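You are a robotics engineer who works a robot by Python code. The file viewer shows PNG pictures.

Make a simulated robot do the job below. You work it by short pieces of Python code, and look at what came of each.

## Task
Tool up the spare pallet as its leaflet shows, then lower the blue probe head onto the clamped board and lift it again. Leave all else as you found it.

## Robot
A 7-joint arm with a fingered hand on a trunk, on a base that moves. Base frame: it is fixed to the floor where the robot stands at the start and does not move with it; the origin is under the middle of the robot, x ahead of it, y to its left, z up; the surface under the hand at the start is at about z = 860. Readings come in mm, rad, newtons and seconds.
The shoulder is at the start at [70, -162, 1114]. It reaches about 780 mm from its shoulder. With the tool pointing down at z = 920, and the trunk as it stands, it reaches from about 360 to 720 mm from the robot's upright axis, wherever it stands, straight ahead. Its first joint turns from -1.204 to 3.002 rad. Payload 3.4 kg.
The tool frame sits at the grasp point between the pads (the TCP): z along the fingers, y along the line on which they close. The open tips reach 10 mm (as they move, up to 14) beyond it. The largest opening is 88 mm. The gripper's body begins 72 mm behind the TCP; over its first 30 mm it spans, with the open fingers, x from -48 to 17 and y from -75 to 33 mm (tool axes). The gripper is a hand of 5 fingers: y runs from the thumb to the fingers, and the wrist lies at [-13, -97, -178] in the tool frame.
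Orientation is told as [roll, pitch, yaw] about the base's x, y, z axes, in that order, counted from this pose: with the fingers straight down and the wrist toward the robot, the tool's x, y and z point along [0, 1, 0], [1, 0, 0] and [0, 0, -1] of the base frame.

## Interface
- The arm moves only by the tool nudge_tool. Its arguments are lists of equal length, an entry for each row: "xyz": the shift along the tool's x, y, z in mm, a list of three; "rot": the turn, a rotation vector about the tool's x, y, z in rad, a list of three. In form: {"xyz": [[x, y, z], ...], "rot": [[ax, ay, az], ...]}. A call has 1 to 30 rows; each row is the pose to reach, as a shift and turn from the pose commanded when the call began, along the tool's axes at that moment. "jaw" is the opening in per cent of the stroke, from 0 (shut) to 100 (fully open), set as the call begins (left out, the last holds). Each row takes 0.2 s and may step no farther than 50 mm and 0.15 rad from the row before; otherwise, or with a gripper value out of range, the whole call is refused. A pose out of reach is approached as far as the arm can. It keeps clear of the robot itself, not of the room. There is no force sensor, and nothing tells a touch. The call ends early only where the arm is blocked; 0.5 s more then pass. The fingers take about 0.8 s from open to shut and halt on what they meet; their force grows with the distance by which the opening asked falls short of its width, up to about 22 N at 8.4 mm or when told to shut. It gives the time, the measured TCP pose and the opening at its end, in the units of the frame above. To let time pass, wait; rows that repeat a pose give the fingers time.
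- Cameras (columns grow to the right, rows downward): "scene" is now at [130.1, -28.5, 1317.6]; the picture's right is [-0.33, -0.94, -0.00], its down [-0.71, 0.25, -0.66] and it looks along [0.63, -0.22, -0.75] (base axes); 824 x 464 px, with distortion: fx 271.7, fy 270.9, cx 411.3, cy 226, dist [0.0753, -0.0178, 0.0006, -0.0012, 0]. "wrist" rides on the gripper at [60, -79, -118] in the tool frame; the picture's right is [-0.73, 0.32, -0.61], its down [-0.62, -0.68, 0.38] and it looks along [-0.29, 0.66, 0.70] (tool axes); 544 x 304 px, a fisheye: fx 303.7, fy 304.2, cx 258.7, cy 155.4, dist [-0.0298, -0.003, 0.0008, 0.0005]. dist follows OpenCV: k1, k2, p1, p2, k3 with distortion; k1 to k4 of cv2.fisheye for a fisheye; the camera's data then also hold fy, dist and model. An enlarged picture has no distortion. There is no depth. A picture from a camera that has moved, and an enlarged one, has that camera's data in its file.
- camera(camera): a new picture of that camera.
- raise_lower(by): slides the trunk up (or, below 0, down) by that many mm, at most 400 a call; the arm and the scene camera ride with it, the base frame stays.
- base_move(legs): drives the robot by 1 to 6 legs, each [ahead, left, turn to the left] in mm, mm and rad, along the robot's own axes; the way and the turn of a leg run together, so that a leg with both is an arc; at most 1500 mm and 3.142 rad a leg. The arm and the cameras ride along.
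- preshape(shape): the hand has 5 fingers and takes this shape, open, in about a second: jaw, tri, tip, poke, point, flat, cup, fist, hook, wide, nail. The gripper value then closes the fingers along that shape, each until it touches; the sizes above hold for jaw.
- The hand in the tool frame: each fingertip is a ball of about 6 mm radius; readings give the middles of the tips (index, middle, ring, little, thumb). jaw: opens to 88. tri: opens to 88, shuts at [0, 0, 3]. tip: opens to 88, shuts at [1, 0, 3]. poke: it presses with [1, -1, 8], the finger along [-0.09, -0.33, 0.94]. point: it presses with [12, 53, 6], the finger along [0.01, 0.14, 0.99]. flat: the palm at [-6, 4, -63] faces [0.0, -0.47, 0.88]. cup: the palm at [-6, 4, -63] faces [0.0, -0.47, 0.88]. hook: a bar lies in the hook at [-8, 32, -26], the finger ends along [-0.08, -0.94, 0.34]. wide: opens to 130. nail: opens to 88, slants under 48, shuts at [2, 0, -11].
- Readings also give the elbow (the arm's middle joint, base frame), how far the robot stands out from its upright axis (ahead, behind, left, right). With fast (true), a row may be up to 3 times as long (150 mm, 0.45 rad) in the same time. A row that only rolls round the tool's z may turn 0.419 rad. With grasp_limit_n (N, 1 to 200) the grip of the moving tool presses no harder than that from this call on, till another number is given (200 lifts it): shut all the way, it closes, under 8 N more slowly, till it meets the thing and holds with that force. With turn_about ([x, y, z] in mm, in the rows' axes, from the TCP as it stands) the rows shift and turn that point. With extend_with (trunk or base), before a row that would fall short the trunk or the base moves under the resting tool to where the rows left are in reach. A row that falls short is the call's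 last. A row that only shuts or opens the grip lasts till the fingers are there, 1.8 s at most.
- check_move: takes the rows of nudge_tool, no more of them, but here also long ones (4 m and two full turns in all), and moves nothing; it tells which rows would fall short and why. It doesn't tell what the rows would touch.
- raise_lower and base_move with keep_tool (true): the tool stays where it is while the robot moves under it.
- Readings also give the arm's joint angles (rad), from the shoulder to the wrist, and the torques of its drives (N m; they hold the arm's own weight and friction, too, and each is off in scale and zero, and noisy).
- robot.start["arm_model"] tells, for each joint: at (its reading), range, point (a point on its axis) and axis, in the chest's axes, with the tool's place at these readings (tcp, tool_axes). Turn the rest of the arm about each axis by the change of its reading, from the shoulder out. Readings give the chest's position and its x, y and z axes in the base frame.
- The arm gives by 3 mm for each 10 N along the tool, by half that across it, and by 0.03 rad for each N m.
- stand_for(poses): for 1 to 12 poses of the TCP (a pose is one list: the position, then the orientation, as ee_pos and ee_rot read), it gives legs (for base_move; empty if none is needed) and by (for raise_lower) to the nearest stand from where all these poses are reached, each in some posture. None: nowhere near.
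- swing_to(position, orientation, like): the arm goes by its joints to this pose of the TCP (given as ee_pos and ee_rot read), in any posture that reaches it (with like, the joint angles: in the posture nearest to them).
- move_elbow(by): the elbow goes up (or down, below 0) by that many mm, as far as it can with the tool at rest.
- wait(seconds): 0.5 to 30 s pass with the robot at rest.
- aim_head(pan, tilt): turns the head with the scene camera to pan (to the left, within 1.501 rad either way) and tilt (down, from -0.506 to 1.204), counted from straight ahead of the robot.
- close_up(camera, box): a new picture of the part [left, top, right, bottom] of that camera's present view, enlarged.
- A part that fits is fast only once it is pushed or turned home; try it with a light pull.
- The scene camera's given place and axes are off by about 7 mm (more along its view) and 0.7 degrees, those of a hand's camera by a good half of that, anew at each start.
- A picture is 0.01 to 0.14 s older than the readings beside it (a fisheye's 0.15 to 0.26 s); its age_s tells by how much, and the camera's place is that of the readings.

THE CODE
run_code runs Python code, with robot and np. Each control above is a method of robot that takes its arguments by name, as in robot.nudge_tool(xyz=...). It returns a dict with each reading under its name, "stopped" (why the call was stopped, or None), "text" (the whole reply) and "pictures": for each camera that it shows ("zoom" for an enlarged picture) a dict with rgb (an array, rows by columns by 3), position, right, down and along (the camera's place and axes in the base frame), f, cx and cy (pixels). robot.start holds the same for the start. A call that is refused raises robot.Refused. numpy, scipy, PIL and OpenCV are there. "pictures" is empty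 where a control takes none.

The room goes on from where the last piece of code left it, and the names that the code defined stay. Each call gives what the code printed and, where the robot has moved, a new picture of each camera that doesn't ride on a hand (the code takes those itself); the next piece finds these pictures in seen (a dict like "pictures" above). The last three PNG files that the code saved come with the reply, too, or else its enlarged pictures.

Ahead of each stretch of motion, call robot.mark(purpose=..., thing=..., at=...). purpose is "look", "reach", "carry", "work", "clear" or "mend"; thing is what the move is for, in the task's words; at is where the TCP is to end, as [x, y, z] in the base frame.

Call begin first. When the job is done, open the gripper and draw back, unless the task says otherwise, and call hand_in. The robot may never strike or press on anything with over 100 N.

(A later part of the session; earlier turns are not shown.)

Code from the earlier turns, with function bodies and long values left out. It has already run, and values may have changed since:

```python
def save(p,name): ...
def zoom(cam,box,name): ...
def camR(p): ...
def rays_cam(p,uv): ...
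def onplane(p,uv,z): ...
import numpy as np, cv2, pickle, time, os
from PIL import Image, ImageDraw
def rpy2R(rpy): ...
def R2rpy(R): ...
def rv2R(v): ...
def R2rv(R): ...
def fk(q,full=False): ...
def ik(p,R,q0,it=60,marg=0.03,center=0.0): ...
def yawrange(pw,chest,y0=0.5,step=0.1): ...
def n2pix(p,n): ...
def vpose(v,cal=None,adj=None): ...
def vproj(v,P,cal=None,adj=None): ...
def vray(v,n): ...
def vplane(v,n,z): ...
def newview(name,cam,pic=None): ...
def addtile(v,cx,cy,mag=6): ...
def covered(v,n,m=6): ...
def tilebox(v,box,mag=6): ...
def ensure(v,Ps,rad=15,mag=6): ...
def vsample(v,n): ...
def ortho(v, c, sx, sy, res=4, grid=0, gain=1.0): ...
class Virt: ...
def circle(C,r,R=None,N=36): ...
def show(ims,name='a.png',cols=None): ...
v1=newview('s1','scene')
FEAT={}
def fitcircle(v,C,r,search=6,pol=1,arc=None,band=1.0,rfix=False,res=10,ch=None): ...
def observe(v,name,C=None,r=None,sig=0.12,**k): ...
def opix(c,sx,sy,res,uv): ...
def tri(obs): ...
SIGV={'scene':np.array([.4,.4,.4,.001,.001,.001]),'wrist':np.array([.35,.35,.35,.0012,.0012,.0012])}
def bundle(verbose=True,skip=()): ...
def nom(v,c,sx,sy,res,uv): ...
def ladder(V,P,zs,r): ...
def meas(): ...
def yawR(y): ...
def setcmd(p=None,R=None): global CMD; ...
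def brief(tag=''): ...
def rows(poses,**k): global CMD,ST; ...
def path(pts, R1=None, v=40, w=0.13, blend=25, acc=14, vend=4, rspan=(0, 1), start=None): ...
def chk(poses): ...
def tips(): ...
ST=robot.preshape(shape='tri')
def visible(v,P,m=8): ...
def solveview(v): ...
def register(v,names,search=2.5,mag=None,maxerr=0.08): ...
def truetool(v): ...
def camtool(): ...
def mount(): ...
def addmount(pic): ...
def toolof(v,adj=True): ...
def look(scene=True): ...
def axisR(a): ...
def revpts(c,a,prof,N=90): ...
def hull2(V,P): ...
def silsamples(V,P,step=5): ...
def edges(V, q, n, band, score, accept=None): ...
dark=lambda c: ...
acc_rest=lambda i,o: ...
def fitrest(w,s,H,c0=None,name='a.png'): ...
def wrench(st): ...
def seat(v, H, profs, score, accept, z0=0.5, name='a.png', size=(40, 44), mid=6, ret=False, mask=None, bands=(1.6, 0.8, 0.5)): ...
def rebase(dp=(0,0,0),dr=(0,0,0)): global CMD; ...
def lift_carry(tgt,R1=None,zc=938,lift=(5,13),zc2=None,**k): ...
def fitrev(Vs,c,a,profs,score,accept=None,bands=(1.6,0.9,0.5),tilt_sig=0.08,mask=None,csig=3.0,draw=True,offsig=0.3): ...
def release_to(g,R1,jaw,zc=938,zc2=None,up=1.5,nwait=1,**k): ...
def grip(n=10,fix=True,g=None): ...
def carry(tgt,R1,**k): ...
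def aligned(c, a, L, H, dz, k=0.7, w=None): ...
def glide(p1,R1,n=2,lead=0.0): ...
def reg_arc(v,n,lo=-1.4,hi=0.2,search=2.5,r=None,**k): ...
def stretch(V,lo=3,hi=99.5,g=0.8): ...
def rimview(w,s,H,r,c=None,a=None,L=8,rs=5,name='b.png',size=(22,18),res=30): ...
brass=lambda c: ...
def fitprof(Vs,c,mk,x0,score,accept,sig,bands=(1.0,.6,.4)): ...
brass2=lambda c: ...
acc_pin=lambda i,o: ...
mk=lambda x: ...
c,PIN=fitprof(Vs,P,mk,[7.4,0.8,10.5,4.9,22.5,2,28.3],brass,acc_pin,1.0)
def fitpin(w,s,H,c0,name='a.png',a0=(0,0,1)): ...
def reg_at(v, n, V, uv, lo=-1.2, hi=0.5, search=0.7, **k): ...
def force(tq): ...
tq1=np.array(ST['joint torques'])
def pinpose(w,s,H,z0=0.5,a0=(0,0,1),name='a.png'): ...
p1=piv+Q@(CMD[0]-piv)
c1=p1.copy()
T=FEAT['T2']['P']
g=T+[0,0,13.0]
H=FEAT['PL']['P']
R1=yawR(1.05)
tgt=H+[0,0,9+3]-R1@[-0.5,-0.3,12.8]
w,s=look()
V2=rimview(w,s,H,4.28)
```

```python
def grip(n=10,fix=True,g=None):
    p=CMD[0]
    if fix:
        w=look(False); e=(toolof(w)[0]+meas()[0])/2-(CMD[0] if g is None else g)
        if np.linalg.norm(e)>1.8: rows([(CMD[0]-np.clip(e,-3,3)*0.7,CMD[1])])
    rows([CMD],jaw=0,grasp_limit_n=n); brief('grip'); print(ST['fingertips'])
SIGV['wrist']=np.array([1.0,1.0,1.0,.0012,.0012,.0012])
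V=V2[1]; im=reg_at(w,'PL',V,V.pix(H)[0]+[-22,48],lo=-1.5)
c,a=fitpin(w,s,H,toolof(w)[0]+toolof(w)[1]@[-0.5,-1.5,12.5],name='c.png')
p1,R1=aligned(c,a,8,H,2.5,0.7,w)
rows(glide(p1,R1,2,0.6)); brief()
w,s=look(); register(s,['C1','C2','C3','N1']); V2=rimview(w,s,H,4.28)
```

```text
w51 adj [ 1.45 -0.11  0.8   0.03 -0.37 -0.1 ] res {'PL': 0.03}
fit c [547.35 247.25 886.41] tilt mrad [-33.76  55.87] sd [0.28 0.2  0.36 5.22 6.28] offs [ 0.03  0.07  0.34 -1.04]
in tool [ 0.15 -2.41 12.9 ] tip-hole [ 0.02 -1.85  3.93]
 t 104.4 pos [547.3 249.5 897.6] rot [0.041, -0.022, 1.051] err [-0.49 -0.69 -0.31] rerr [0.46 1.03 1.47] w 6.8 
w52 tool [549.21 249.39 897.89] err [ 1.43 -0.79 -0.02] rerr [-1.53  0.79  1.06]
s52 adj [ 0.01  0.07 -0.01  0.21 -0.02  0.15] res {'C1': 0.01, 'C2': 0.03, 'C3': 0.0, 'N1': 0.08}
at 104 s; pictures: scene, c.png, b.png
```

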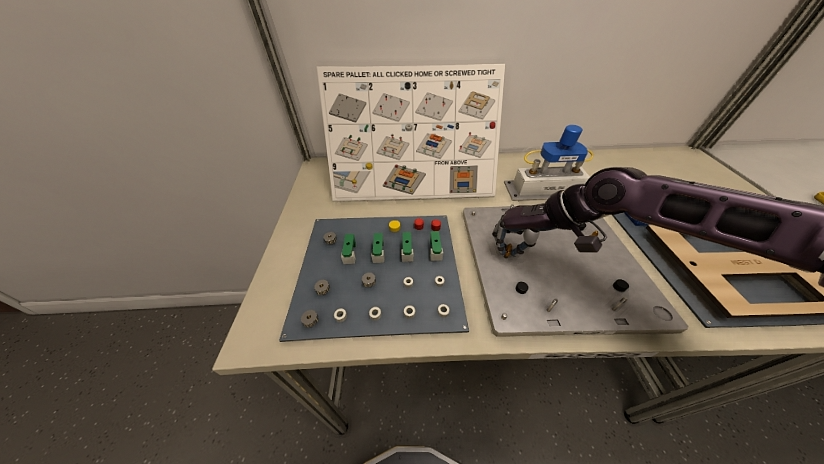

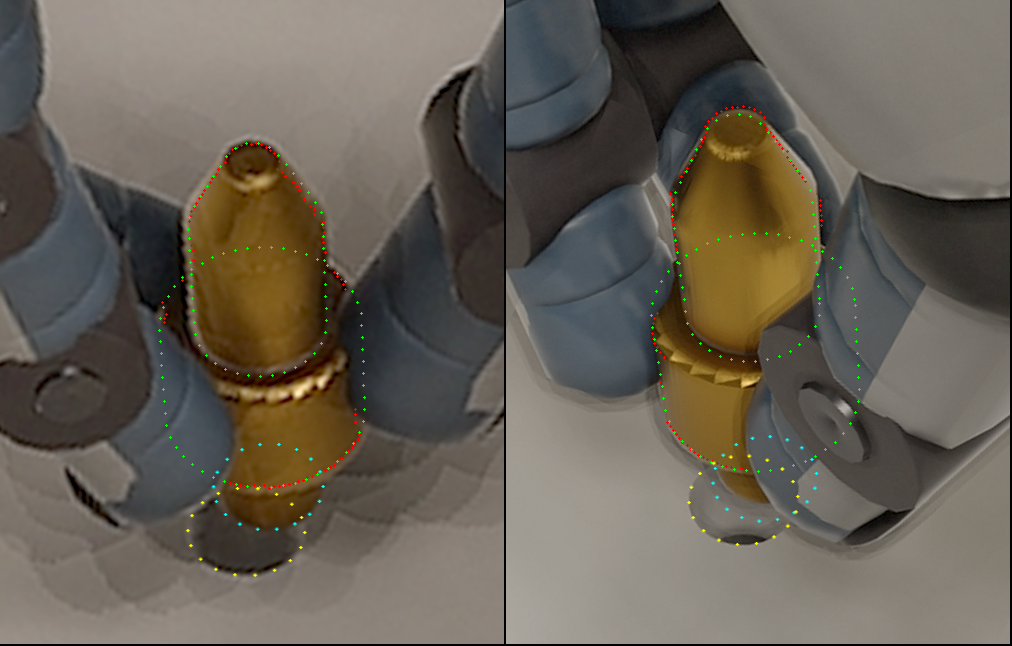

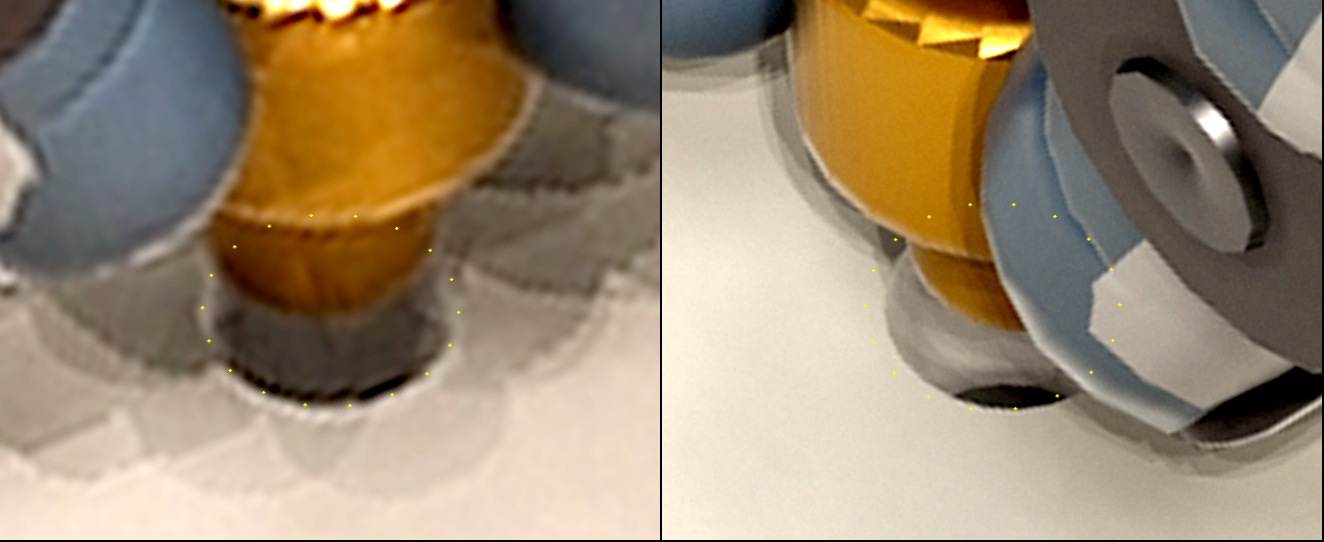

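```python
robot.mark(purpose='work',thing='second brass pin: push it in',at=[H[0],H[1],887])
c0=CMD[0]+[-0.8,0.15,0]; tq1=np.array(ST['joint torques'])
rows([(c0-[0,0,z],CMD[1]) for z in (0.6,2,3.6,6,8)]); brief(); print('F',force(tq1))
w,s=look(); c,a=pinpose(w,s,H,5.5)
```

```text
t 105.6 pos [547.  249.6 893.4] rot [0.038, -0.021, 1.05] err [ 0.01 -0.74  3.49] rerr [-1.9  -1.07  0.4 ] w 6.9 
F [-1.08 -0.95 -3.39]
w53 tool [548.19 249.91 892.76] err [ 1.2  -0.43  2.85] rerr [-2.54 -1.62  1.47]
s53 adj [ 0.01  0.07  0.01  0.17 -0.06  0.18] res {'C1': 0.01, 'C2': 0.03, 'C3': 0.02, 'N1': 0.06}
fit c [547.93 248.95 880.23] tilt mrad [ 1.86 26.11] sd [0.36 0.25 0.48 6.04 5.75] offs [-0.01 -0.    0.23  0.25]
off [0.33 0.3  5.74]
at 106 s; pictures: scene, a.png
```

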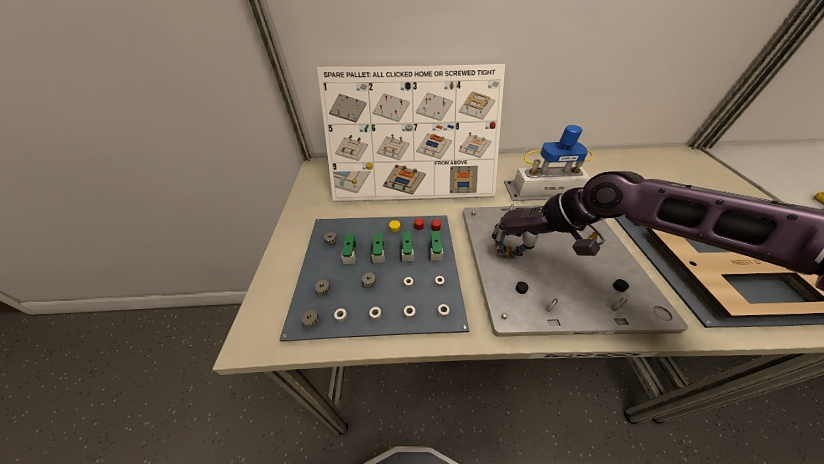

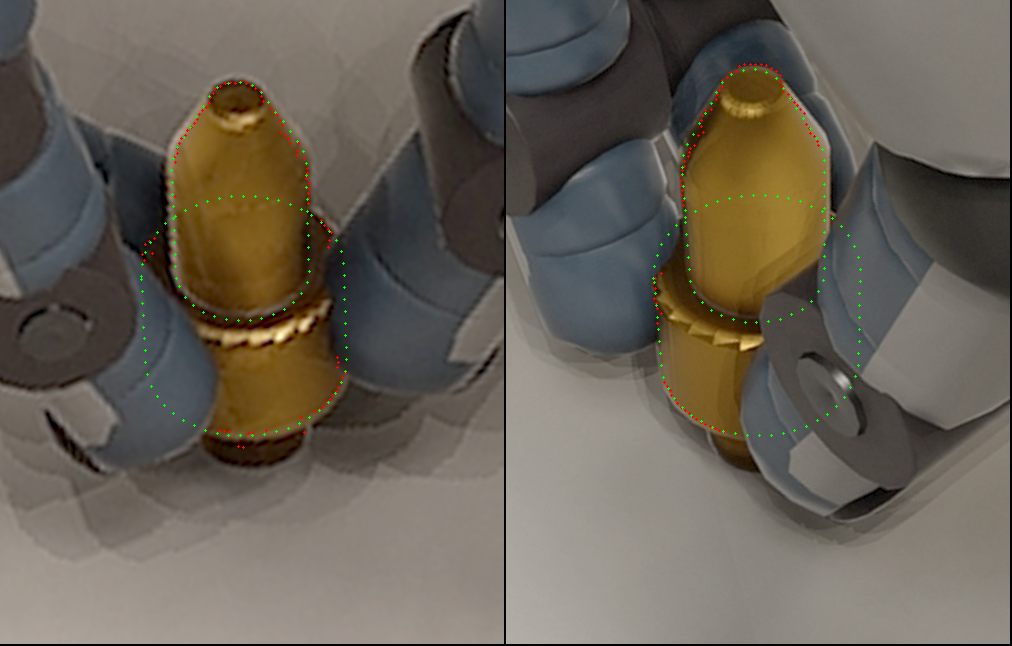

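```python
c0=CMD[0].copy()
rows([(c0-[0,0,z],CMD[1]) for z in (3,6,9,12,14)]); brief(); print('F',force(tq1),ST['fingertips'])
w,s=look(); c,a=pinpose(w,s,H,0.8)
```

```text
t 107.0 pos [547.3 251.3 886.1] rot [0.029, -0.025, 1.05] err [ 0.31  0.96 10.19] rerr [ -2.91 -10.87   0.18] w 7.8 
F [ -0.51   2.57 -17.37] [[7.3, 6.7, 3.1], [-7.5, 8.1, 3.1], [-21.1, -4.0, -54.3], [-30.8, -5.1, -59.1], [0.3, -11.8, 1.9]]
w54 tool [548.17 250.85 886.6 ] err [ 1.18  0.51 10.69] rerr [  0.12 -10.8   -0.56]
s54 adj [-0.    0.08 -0.02  0.15  0.06  0.26] res {'C1': 0.0, 'C2': 0.02, 'C3': 0.02, 'N1': 0.08}
fit c [547.24 249.16 874.9 ] tilt mrad [-18.02  47.31] sd [0.36 0.25 0.48 5.86 5.76] offs [-0.    0.01  0.39 -0.45]
off [-0.36  0.51  0.41]
at 107 s; pictures: scene, a.png
```

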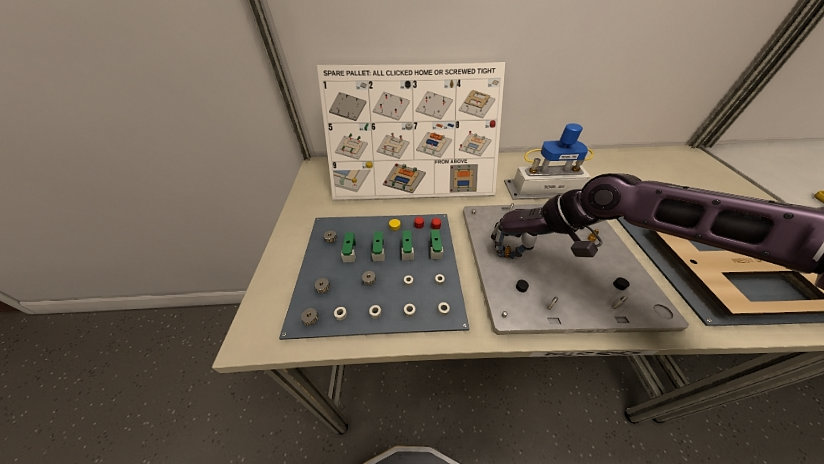

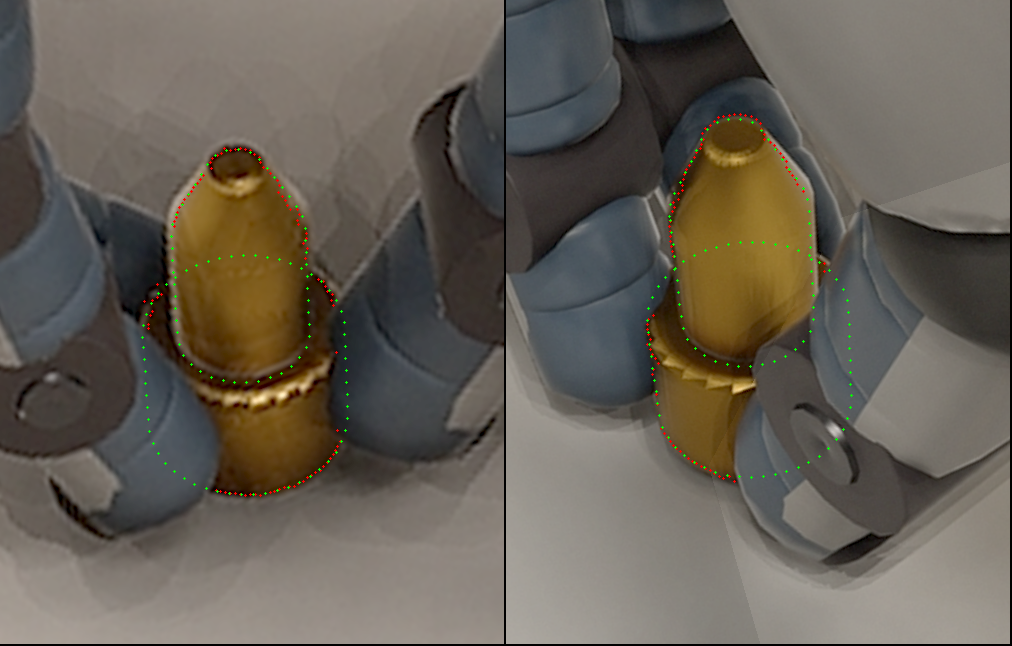

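```python
Q=rv2R(np.cross(a,[0,0,1])*0.8); piv=H-[0,0,3]; pa_=toolof(w)[0]
dp=Q@(pa_-piv)-(pa_-piv); p0,Rc=CMD; rv=R2rv(Q); dp=dp+[0.1,-0.7,0]
rows([(p0+dp*u-[0,0,z],rv2R(rv*u)@Rc) for u,z in ((.5,0.5),(1,1.5),(1,2))]); brief(); print('F',force(tq1),ST['fingertips'])
w,s=look(); c,a=pinpose(w,s,H,0.2,name='b.png')
robot.mark(purpose='clear',thing='second brass pin',at=[H[0],H[1],889])
p0=CMD[0].copy()
rows([(p0+[0,0,6],CMD[1]),(p0+[0,0,10.5],CMD[1])]); rows([CMD],jaw=27); brief()
w,s=look(); c,a=pinpose(w,s,H,0.2); seat(s,H,PIN,brass,acc_pin,z0=0.3,mid=12,name=None);
```

```text
t 107.6 pos [548.2 250.4 884.9] rot [0.064, -0.049, 1.048] err [ 0.9   1.33 10.92] rerr [-2.48 -6.89 -0.81] w 7.8 
F [  0.29  -1.18 -18.23] [[6.8, 7.2, 3.6], [-7.5, 8.1, 3.1], [-21.1, -4.0, -54.3], [-30.8, -5.1, -59.1], [0.3, -11.8, 1.9]]
w55 tool [548.86 250.42 886.28] err [ 1.56  1.36 12.31] rerr [-4.73 -5.95 -2.46]
s55 adj [-0.02  0.07  0.02  0.15 -0.    0.19] res {'C1': 0.02, 'C2': 0.02, 'C3': 0.01}
fit c [547.47 248.94 874.55] tilt mrad [ 6.21 16.13] sd [0.36 0.24 0.47 5.69 5.48] offs [-0.    0.01  0.21 -0.71]
off [-0.13  0.29  0.05]
 t 109.7 pos [547.2 248.9 886.5] rot [0.069, -0.042, 1.048] err [-0.1  -0.17  2.02] rerr [-6.05  0.93 -0.56] w 27.4 
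w56 tool [548.22 250.25 886.17] err [0.91 1.19 1.69] rerr [-5.65  0.55 -3.11]
s56 adj [ 0.01  0.05  0.01  0.14 -0.04  0.11] res {'C1': 0.02, 'C2': 0.03, 'C3': 0.01, 'N1': 0.09}
fit c [547.58 248.69 874.31] tilt mrad [ 5.14 10.03] sd [0.29 0.19 0.38 4.57 3.32] offs [ 0.01  0.   -0.92 -0.35]
off [-0.02  0.04 -0.19]
s56 height over H -0.23  sideways -0.17
at 110 s; pictures: scene, b.png, a.png
```

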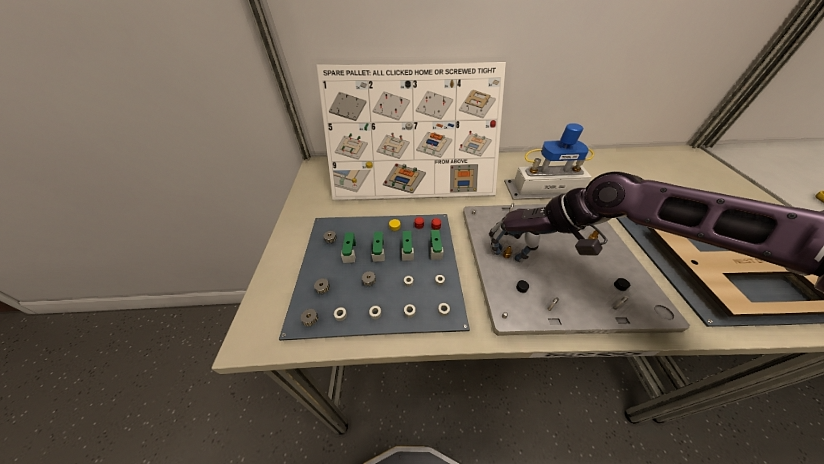

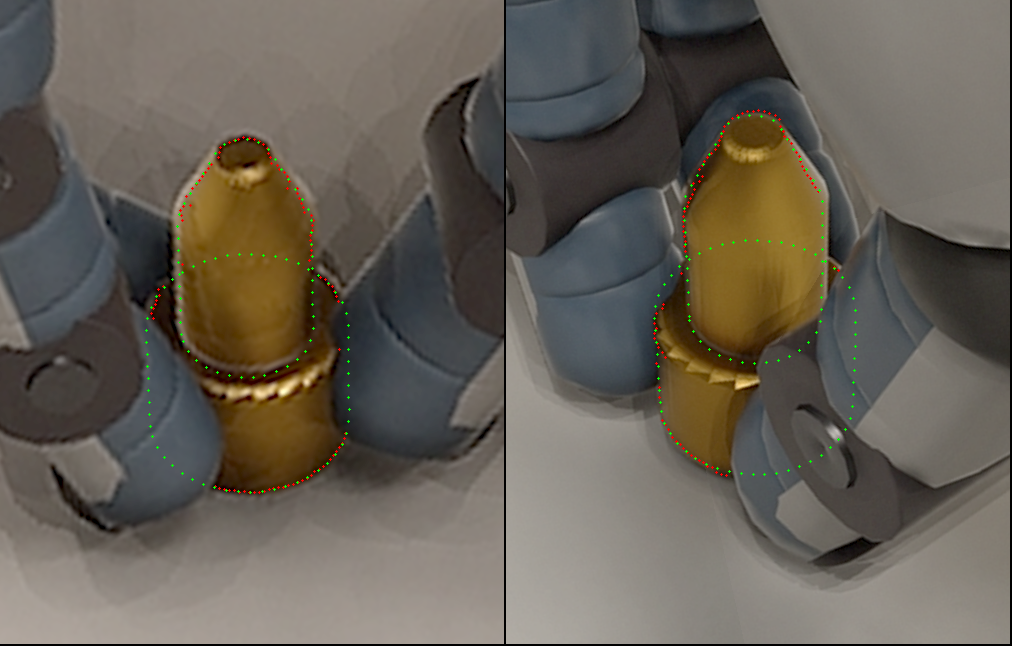

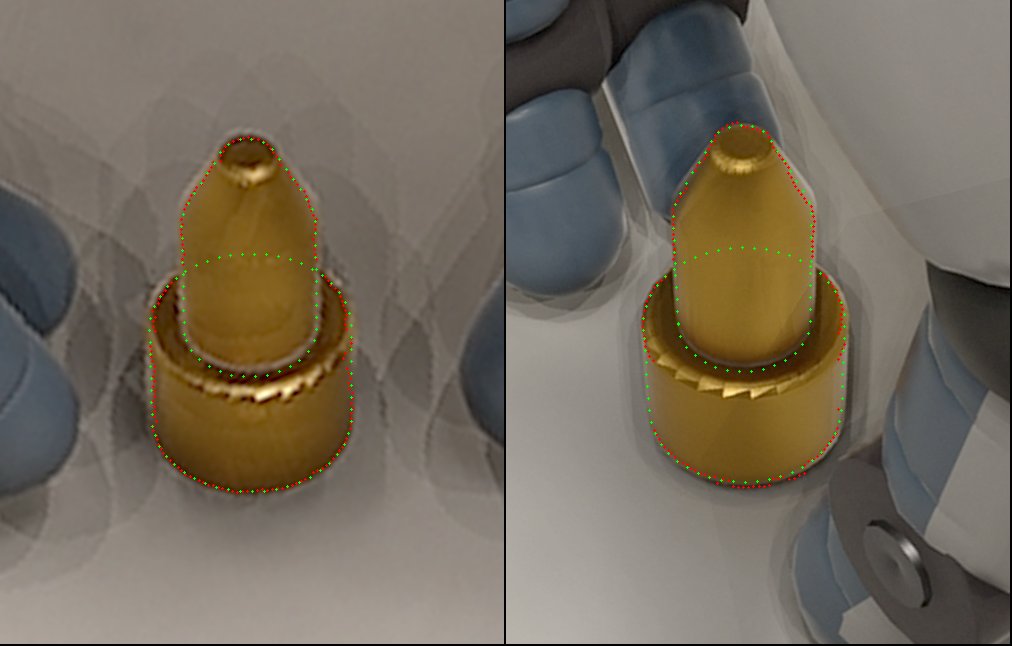

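```python
H=FEAT['PR']['P']; g=np.array([H[0]+0.2,H[1]+0.3,888.6])
robot.mark(purpose='mend',thing='first brass pin: press it the last bit home',at=g.tolist())
release_to(g,yawR(1.0),29,zc=930,zc2=930,up=2.5,nwait=0); grip(12); tq1=np.array(ST['joint torques'])
w,s=look(); c,a=pinpose(w,s,H,0.6,(0.04,0.02,1))
```

```text
at grasp t 112.4 pos [593.4  63.7 889.4] rot [0.0, -0.001, 1.007] err [1.4  1.02 0.8 ] rerr [ 0.84 -0.54  7.  ] w 26.1 
w57 tool [592.46  63.26 887.67] err [ 0.46  0.58 -0.93] rerr [-0.66 -1.46  5.65]
grip t 114.2 pos [591.9  62.  888.3] rot [0.0, 0.001, 1.002] err [-0.1  -0.68 -0.3 ] rerr [-0.84  0.54  2.  ] w 7.7 
[[6.5, 8.2, 2.6], [-8.7, 9.0, 2.9], [-19.2, -5.9, -50.5], [-30.0, -7.2, -56.1], [0.4, -9.7, 1.6]]
w58 tool [592.38  62.32 888.5 ] err [ 0.38 -0.36 -0.1 ] rerr [ 0.35 -0.28  3.92]
s58 adj [-0.02  0.06  0.01  0.1   0.03  0.22] res {'C1': 0.02, 'C2': 0.02, 'C3': 0.02, 'N1': 0.04}
fit c [591.87  62.83 875.2 ] tilt mrad [43.58 16.41] sd [0.33 0.34 0.4  5.37 5.16] offs [-0.01  0.01  0.67  0.03]
off [0.07 0.45 0.73]
at 114 s; pictures: scene, a.png
```

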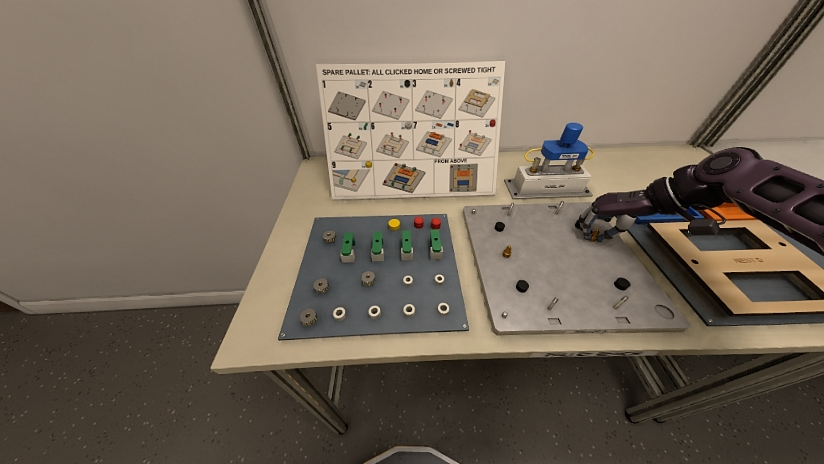

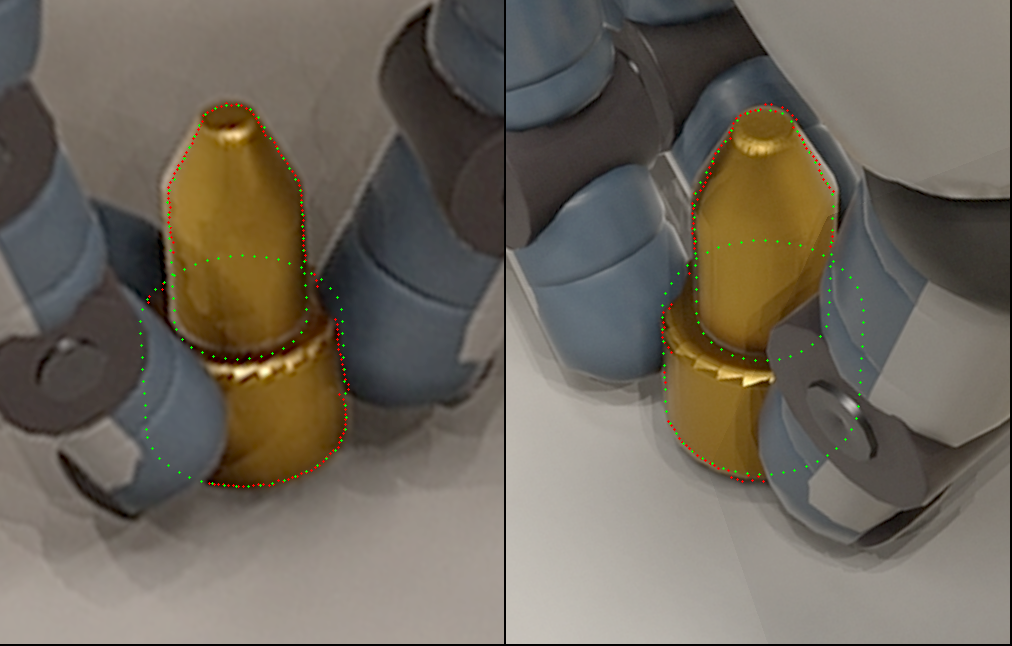

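```python
Q=rv2R(np.cross(a,[0,0,1])*0.9); piv=H-[0,0,3]; pa_=toolof(w)[0]
dp=Q@(pa_-piv)-(pa_-piv)+[-0.3,-0.9,0]; p0,Rc=CMD; rv=R2rv(Q)
rows([(p0+dp*u-[0,0,z],rv2R(rv*u)@Rc) for u,z in ((.4,2),(.7,5),(.9,8),(1,11),(1,13),(1,13.5))]); brief(); print('F',force(tq1),ST['fingertips'])
w,s=look(); c,a=pinpose(w,s,H,0.1); seat(s,H,PIN,brass,acc_pin,z0=0.1,mid=12,name=None);
```

```text
t 115.6 pos [590.9  63.1 886.9] rot [-0.033, -0.037, 1.001] err [-0.13  1.57 11.79] rerr [-1.43 -8.58  0.3 ] w 8.1 
F [  0.57   0.11 -20.76] [[6.5, 8.2, 2.6], [-8.7, 9.0, 2.9], [-20.4, -4.5, -54.1], [-30.1, -5.0, -59.1], [-0.9, -10.8, 1.5]]
w59 tool [590.99  62.24 885.72] err [-0.04  0.71 10.62] rerr [-0.98 -9.65  2.17]
s59 adj [ 0.03  0.06 -0.01  0.14 -0.03  0.16] res {'C1': 0.01, 'C2': 0.03, 'C3': 0.01, 'N1': 0.08}
fit c [591.81  62.58 874.63] tilt mrad [ 1.5  21.52] sd [0.34 0.35 0.4  5.13 4.52] offs [-0.    0.    0.33  0.9 ]
off [0.02 0.2  0.15]
s59 height over H -0.14  sideways -0.47
at 116 s; pictures: scene, a.png
```

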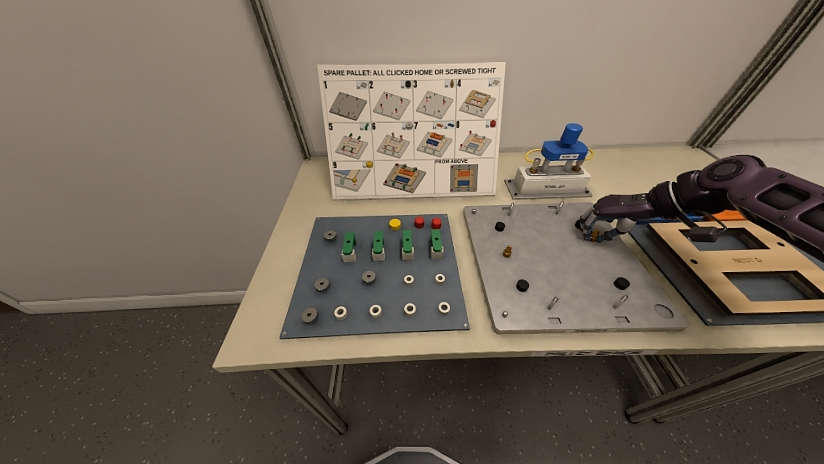

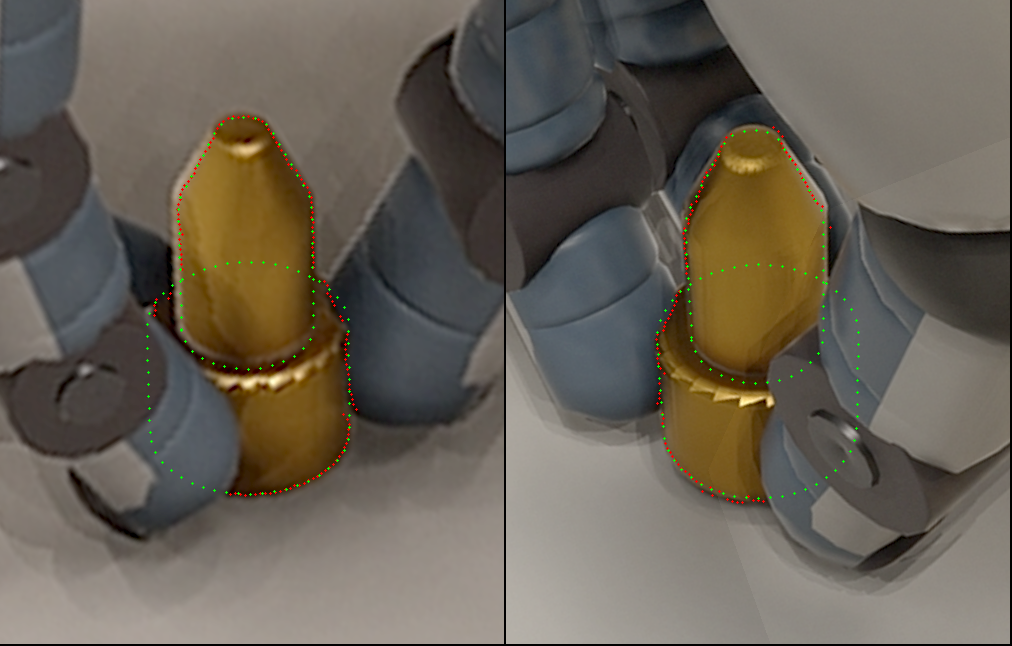

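```python
p0=CMD[0].copy()
rows([(p0+[0,-0.9,-1],CMD[1]),(p0+[0,-0.9,-1.5],CMD[1]),(p0+[0,-0.2,5],CMD[1]),(p0+[0.1,0.4,10],CMD[1])])
robot.mark(purpose='clear',thing='first brass pin',at=[H[0],H[1],888])
rows([CMD],jaw=27); brief()
w,s=look(); c,a=pinpose(w,s,H,0.1); seat(s,H,PIN,brass,acc_pin,z0=0.1,mid=12,name=None);
```

```text
t 118.0 pos [591.1  62.  887.5] rot [-0.026, -0.032, 1.007] err [-0.03  0.07  2.39] rerr [-1.87  0.01  6.55] w 26.6 
w60 tool [590.79  60.85 886.67] err [-0.35 -1.07  1.57] rerr [-1.27  0.96  4.76]
s60 adj [ 0.03  0.06 -0.    0.1  -0.08  0.21] res {'C1': 0.0, 'C2': 0.02, 'C3': 0.02, 'N1': 0.08}
fit c [591.51  62.72 874.89] tilt mrad [21.48 15.13] sd [0.29 0.3  0.34 4.49 3.52] offs [-0.01  0.01  0.75  1.32]
off [-0.29  0.34  0.42]
s60 height over H 0.09  sideways -0.49
at 118 s; pictures: scene, a.png
```

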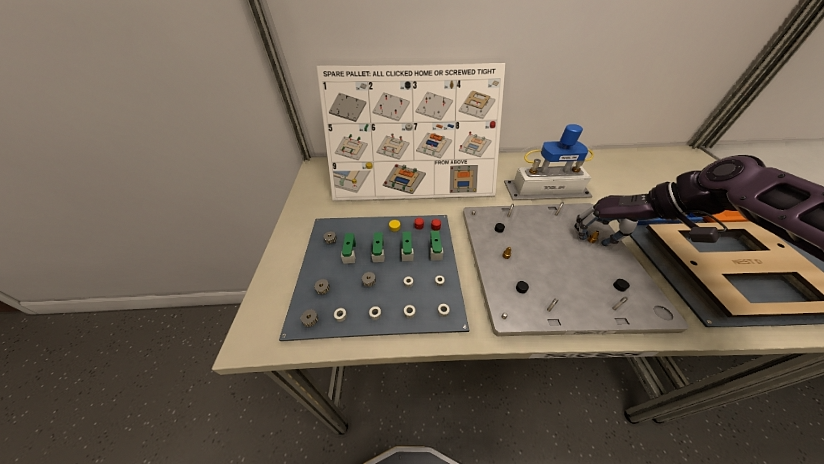

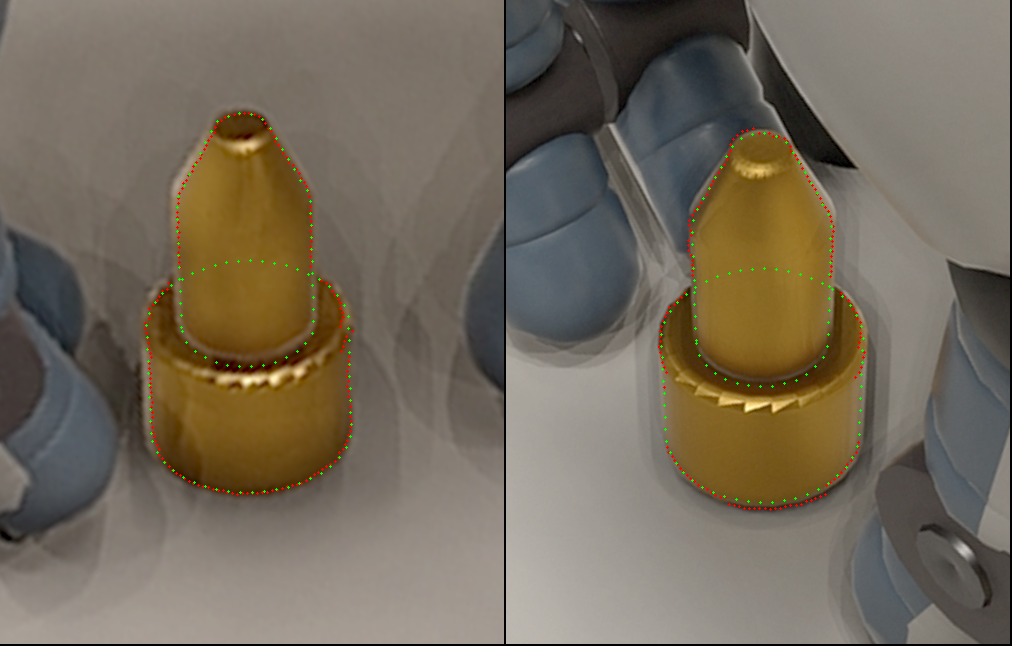

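```python
bundle(False)
print({n:FEAT[n]['P'] for n in ('PL','PR','RFL','C1')})
show([ortho(v1,[565,-190,874],340,330,3,20)],'a.png')
show([Virt(v1,[445,-70,868],90,60,9,1.3)],'b.png')
```

```text
cost 19.7 scene [-4.57 -1.64  4.22 -2.16 -6.43 -5.66] [1.11 1.92 2.12 0.96 1.32 1.24]
wrist [-0.35  6.48 -5.84 -3.61 -0.21 -4.61] [1.67 1.12 1.96 1.74 1.63 1.63]
{'PL': array([546.81, 248.78, 874.56]), 'PR': array([590.69,  62.47, 874.55]), 'RFL': array([472.06, 239.23, 874.55]), 'C1': array([570.16, 391.17, 897.12])}
at 118 s; pictures: a.png, b.png
```

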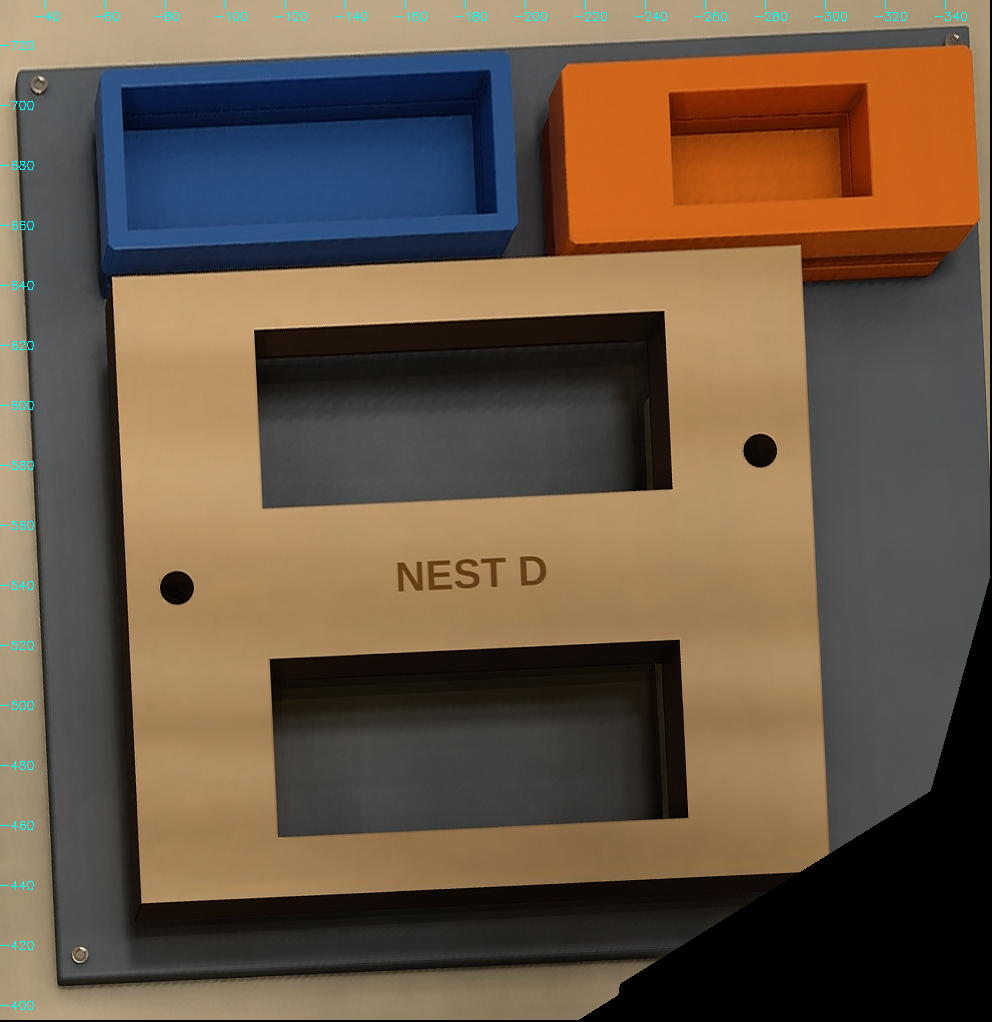

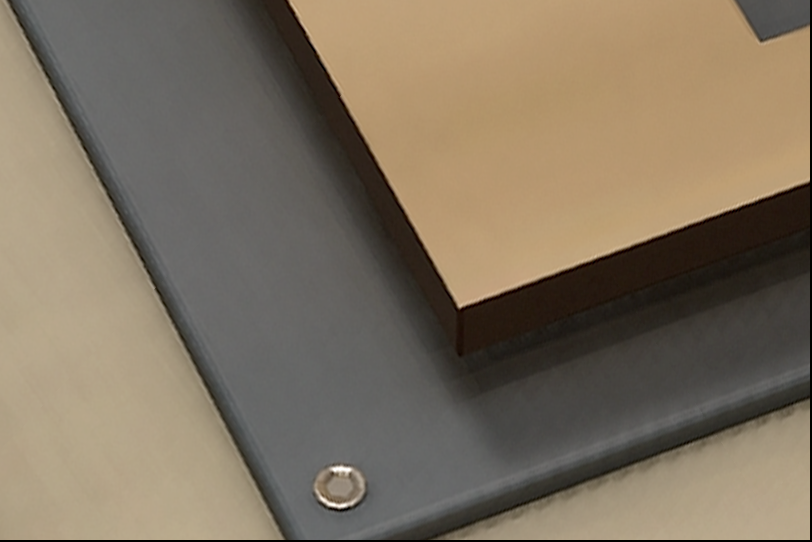

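```python
def holes_at(v,z,g1,g2,r=5.3):
    a=fitcircle(v,[*g1,z],r,search=5); b=fitcircle(v,[*g2,z],r,search=5); return a,b
o=vpose(v1)[0]
def toz(o,P,z): P=np.array(P,float); return o+(P-o)*(z-o[2])/(P[2]-o[2])
a_,b_=holes_at(v1,893,toz(o,[539,-84,874],893)[:2],toz(o,[585,-278,874],893)[:2])
D=np.linalg.norm(FEAT['PL']['P']-FEAT['PR']['P']); d=np.linalg.norm(a_[0]-b_[0]); zt=o[2]-(o[2]-893)*D/d
BL,BR=toz(o,a_[0],zt),toz(o,b_[0],zt); print(D,d,zt,BL,BR,a_[1],b_[1])
def ang(v): return np.arctan2(v[1],v[0])
PYAW=ang(FEAT['RBL']['P']-FEAT['RFL']['P']); print('pallet yaw',PYAW,'board turn',ang(BL-BR)-ang(FEAT['PL']['P']-FEAT['PR']['P']))
cs=[(113,277),(800,245),(141,903),(254,330),(664,311),(263,508),(672,489),(270,659),(680,640),(279,837),(688,818)]
BC=np.array([toz(o,opix([565,-190,874],340,330,3,u),zt) for u in cs]); 
ctr=BC[5:9].mean(0); Rb=rv2R([0,0,PYAW]); print(ctr); print((BC-ctr)@Rb, (np.array([BL,BR])-ctr)@Rb)
PC=(FEAT['RBL']['P']+FEAT['RFL']['P']+FEAT['RBR']['P']+FEAT['RFR']['P'])/4; print(PC,(np.array([FEAT['PL']['P'],FEAT['PR']['P']])-PC)@Rb)
g=ctr+[0,0,-1]
print(chk([(CMD[0]+[0,0,50],CMD[1]),(g+[0,0,50],yawR(PYAW)),(g,yawR(PYAW)),(g+[0,0,60],yawR(PYAW)),(PC+[0,0,80],yawR(PYAW)),(PC+[0,0,20],yawR(PYAW))]))
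q,e,er=ik(g-np.array(ST['chest position']),yawR(PYAW),ST['joint angles'],center=.3); print(q,e,er)
```

```text
191.41760830209944 191.3894548330298 892.9358359620284 [522.19 -78.15 892.94] [ 566.03 -264.48  892.94] 5.396586329130877 5.396954078279465
pallet yaw 0.04733581225008351 board turn -0.00025357643603385327
[ 526.47 -172.31  892.94]
[[ 100.19  109.83    0.  ]
 [ 100.02 -109.88    0.  ]
 [ -99.99  110.36    0.  ]
 [  81.15   65.64    0.  ]
 [  81.01  -65.48    0.  ]
 [  24.21   65.46    0.  ]
 [  24.09  -65.35    0.  ]
 [ -24.08   65.51    0.  ]
 [ -24.22  -65.62    0.  ]
 [ -81.02   65.32    0.  ]
 [ -81.14  -65.48    0.  ]] [[  0.18  94.26   0.  ]
 [ 35.16 -93.93   0.  ]]
[551.25 154.81 874.55] [[  0.01  94.08   0.01]
 [ 35.04 -94.11   0.  ]]
every row is in reach
fingertips at the last pose, as now bent (base frame): [[569.0, 163.0, 892.0], [570.0, 149.0, 892.0], [547.0, 134.0, 942.0], [546.0, 125.0, 947.0], [531.0, 154.0, 893.0]]
[ 1.38  1.32 -1.5   0.72  2.09 -0.97 -0.82] 0.0438403829542332 0.00012200478005210064
at 118 s; pictures: scene
```

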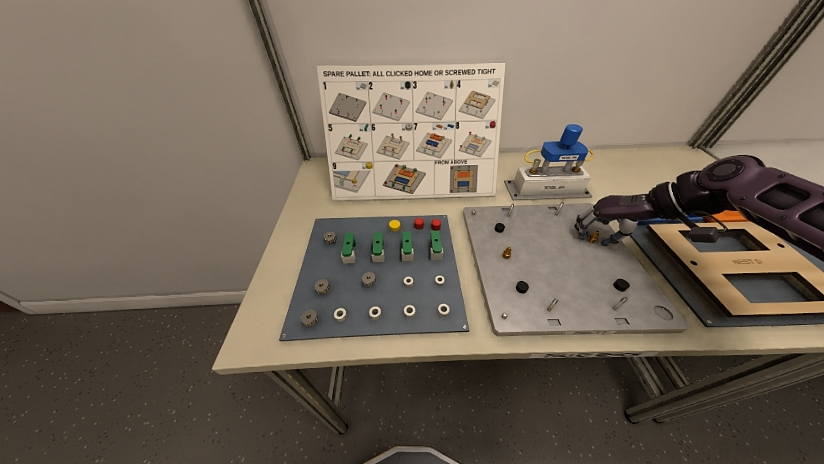

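```python
FEAT['BHL']=dict(P=BL,r=5.4,grp='board'); FEAT['BHR']=dict(P=BR,r=5.4,grp='board')
g=np.array([ctr[0],ctr[1],891.3])
robot.mark(purpose='reach',thing='nest board',at=g.tolist())
ST=robot.aim_head(pan=-0.45,tilt=0.8)
c=CMD[0].copy()
ps=[(c+[0,0,4],CMD[1])]; ps+=path([[c[0],c[1],945],[g[0],g[1],940],g],yawR(PYAW),start=ps[-1],blend=22,rspan=(0.1,0.85))
rows(ps[:3]) if False else None
rows(ps,jaw=74); brief(); print(ST['fingertips'],ST['joint angles'])
w,s=look(); ims=register(s,['C1','C2','C3','N1','TAG','BHL'])+register(w,['BHL'],search=3.5); show(ims,'b.png')
Vs=[seat(s,FEAT[n]['P'],PIN,brass,acc_pin,z0=0.1,mid=12,name=None) for n in ('PL','PR')]; show(Vs,'a.png')
Image.fromarray(w['pic']['rgb']).resize((1088,608),Image.LANCZOS).save('w.png')
```

```text
t 123.0 pos [ 526.7 -173.9  894.1] rot [0.001, -0.001, 0.054] err [ 0.23 -1.59  2.8 ] rerr [ 1.05 -0.95  6.66] w 66.8 
[[7.5, 38.6, 3.7], [-6.0, 38.1, 2.4], [-20.6, -7.1, -46.9], [-29.8, -7.3, -52.3], [0.2, -40.0, 3.0]] [1.613, 1.312, -1.866, 0.723, 2.25, -0.93, -0.859]
w61 tool [ 526.91 -173.01  893.6 ] err [ 0.44 -0.7   2.3 ] rerr [ 0.67 -3.39  4.84]
s61 adj [-0.34  0.12  0.15  0.13  0.61 -0.28] res {'C1': 0.01, 'C2': 0.01, 'C3': 0.02, 'N1': 0.08, 'TAG': 0.08, 'BHL': 0.03}
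w61 adj [ 0.13 -1.43 -0.36 -0.24  0.02 -0.16] res {'BHL': 0.02}
s61 height over H -0.14  sideways -0.22
s61 height over H -0.06  sideways -0.36
at 123 s; pictures: scene, b.png, a.png, w.png
```

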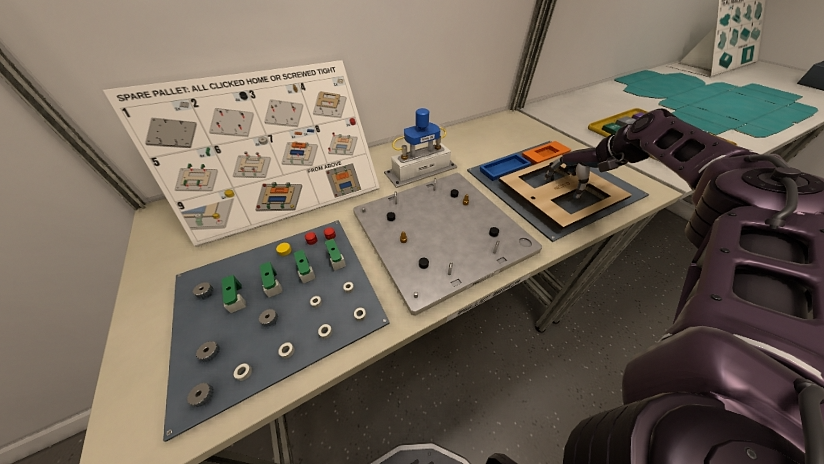

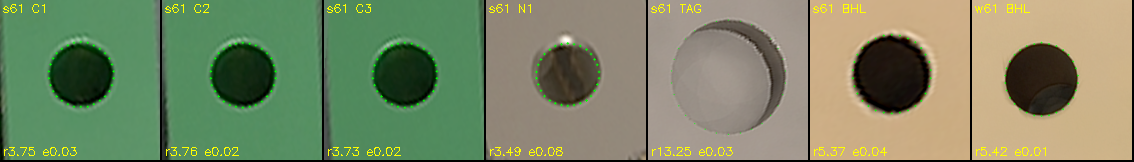

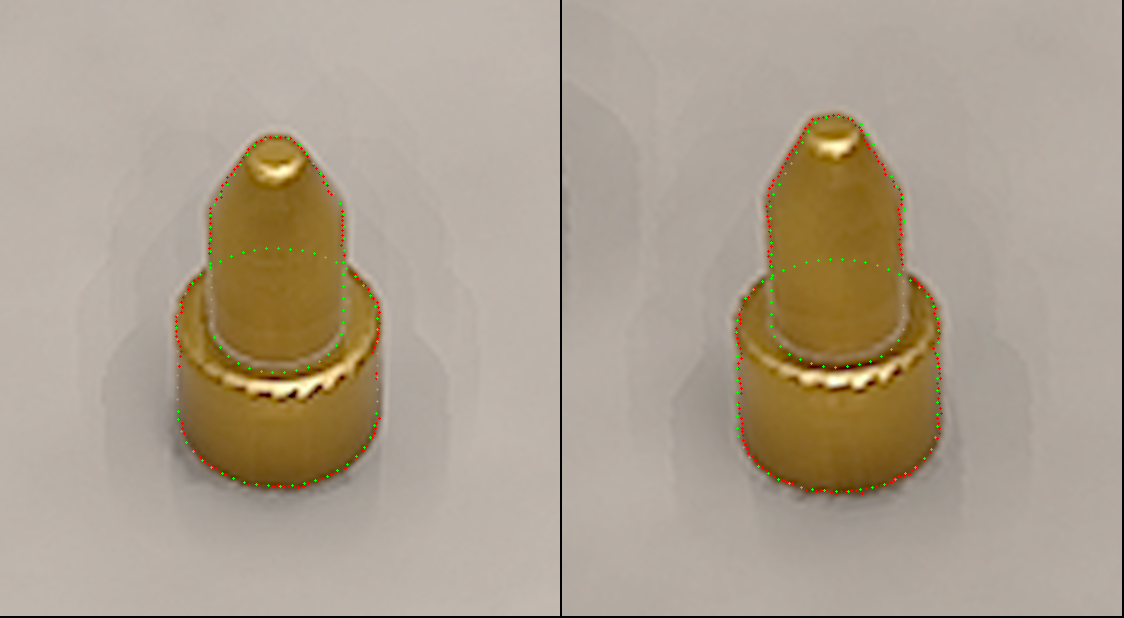

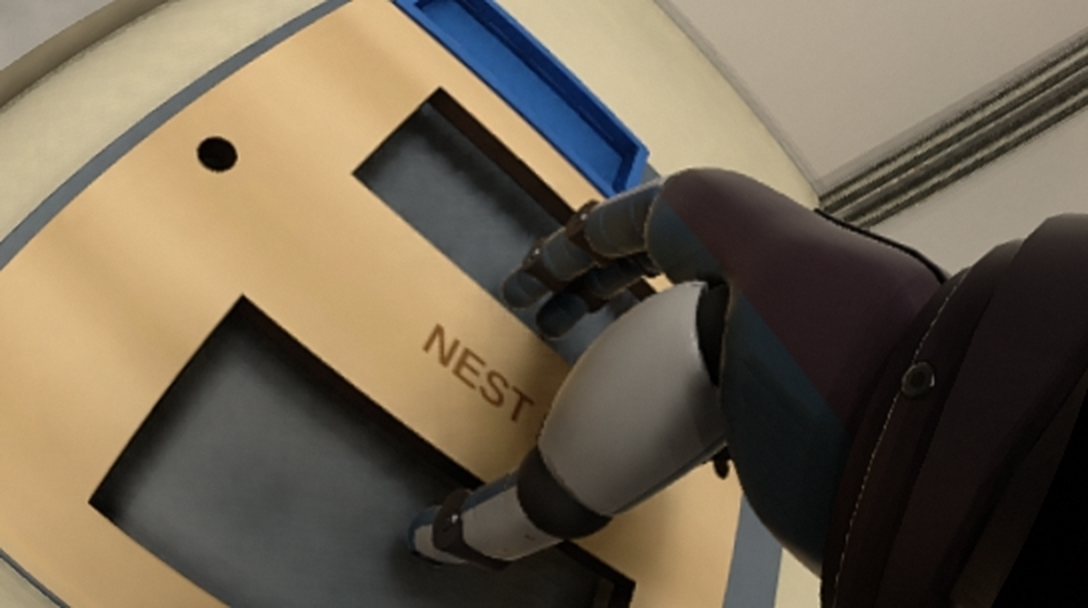

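```python
rows([(CMD[0]+[0,1.5,-3.0],rv2R([0,0,-0.004])@CMD[1])]); rows([CMD],jaw=0,grasp_limit_n=20); brief(); print(ST['fingertips'])
robot.mark(purpose='carry',thing='nest board onto the pins',at=[PC[0],PC[1],893])
c=CMD[0].copy()
rows([(c+[0,0,z],CMD[1]) for z in (3,9,18,28)]); brief(); print(ST['fingertips'])
w,s=look(); register(s,['C1','C2','C3','TAG'])
P=ctr+[0,0,27]; ensure(s,[P+[a,b,0] for a in (-100,0,100) for b in (-110,0,110)],15)
show([ortho(s,P,260,280,3,20)],'a.png'); show([Virt(s,P,320,200,3.5,1.3)],'b.png')
Image.fromarray(w['pic']['rgb']).resize((1088,608),Image.LANCZOS).save('w.png')
```

```text
t 125.3 pos [ 527.5 -172.8  891.2] rot [0.002, -0.002, 0.042] err [ 1.03 -1.99  2.9 ] rerr [ 2.08 -1.91 -1.33] w 38.7 
[[8.0, 25.0, 3.9], [-7.0, 25.4, 3.2], [-20.6, -6.6, -49.6], [-29.7, -5.9, -56.0], [-0.1, -28.5, 1.8]]
 t 126.6 pos [ 526.8 -171.3  917.3] rot [0.002, -0.002, 0.043] err [ 0.33 -0.49  1.  ] rerr [ 2.08 -1.91 -0.33] w 37.9 
[[6.9, 25.1, 3.0], [-7.0, 25.4, 3.2], [-20.6, -4.5, -54.0], [-30.9, -5.7, -59.4], [-0.1, -28.5, 1.8]]
w62 tool [ 528.63 -171.2   916.23] err [ 2.17 -0.39 -0.07] rerr [ 2.1  -2.37  0.76]
s62 adj [-0.31  0.12  0.09  0.05  0.7  -0.03] res {'C1': 0.01, 'C2': 0.04, 'C3': 0.02, 'TAG': 0.15}
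at 127 s; pictures: scene, a.png, b.png, w.png
```

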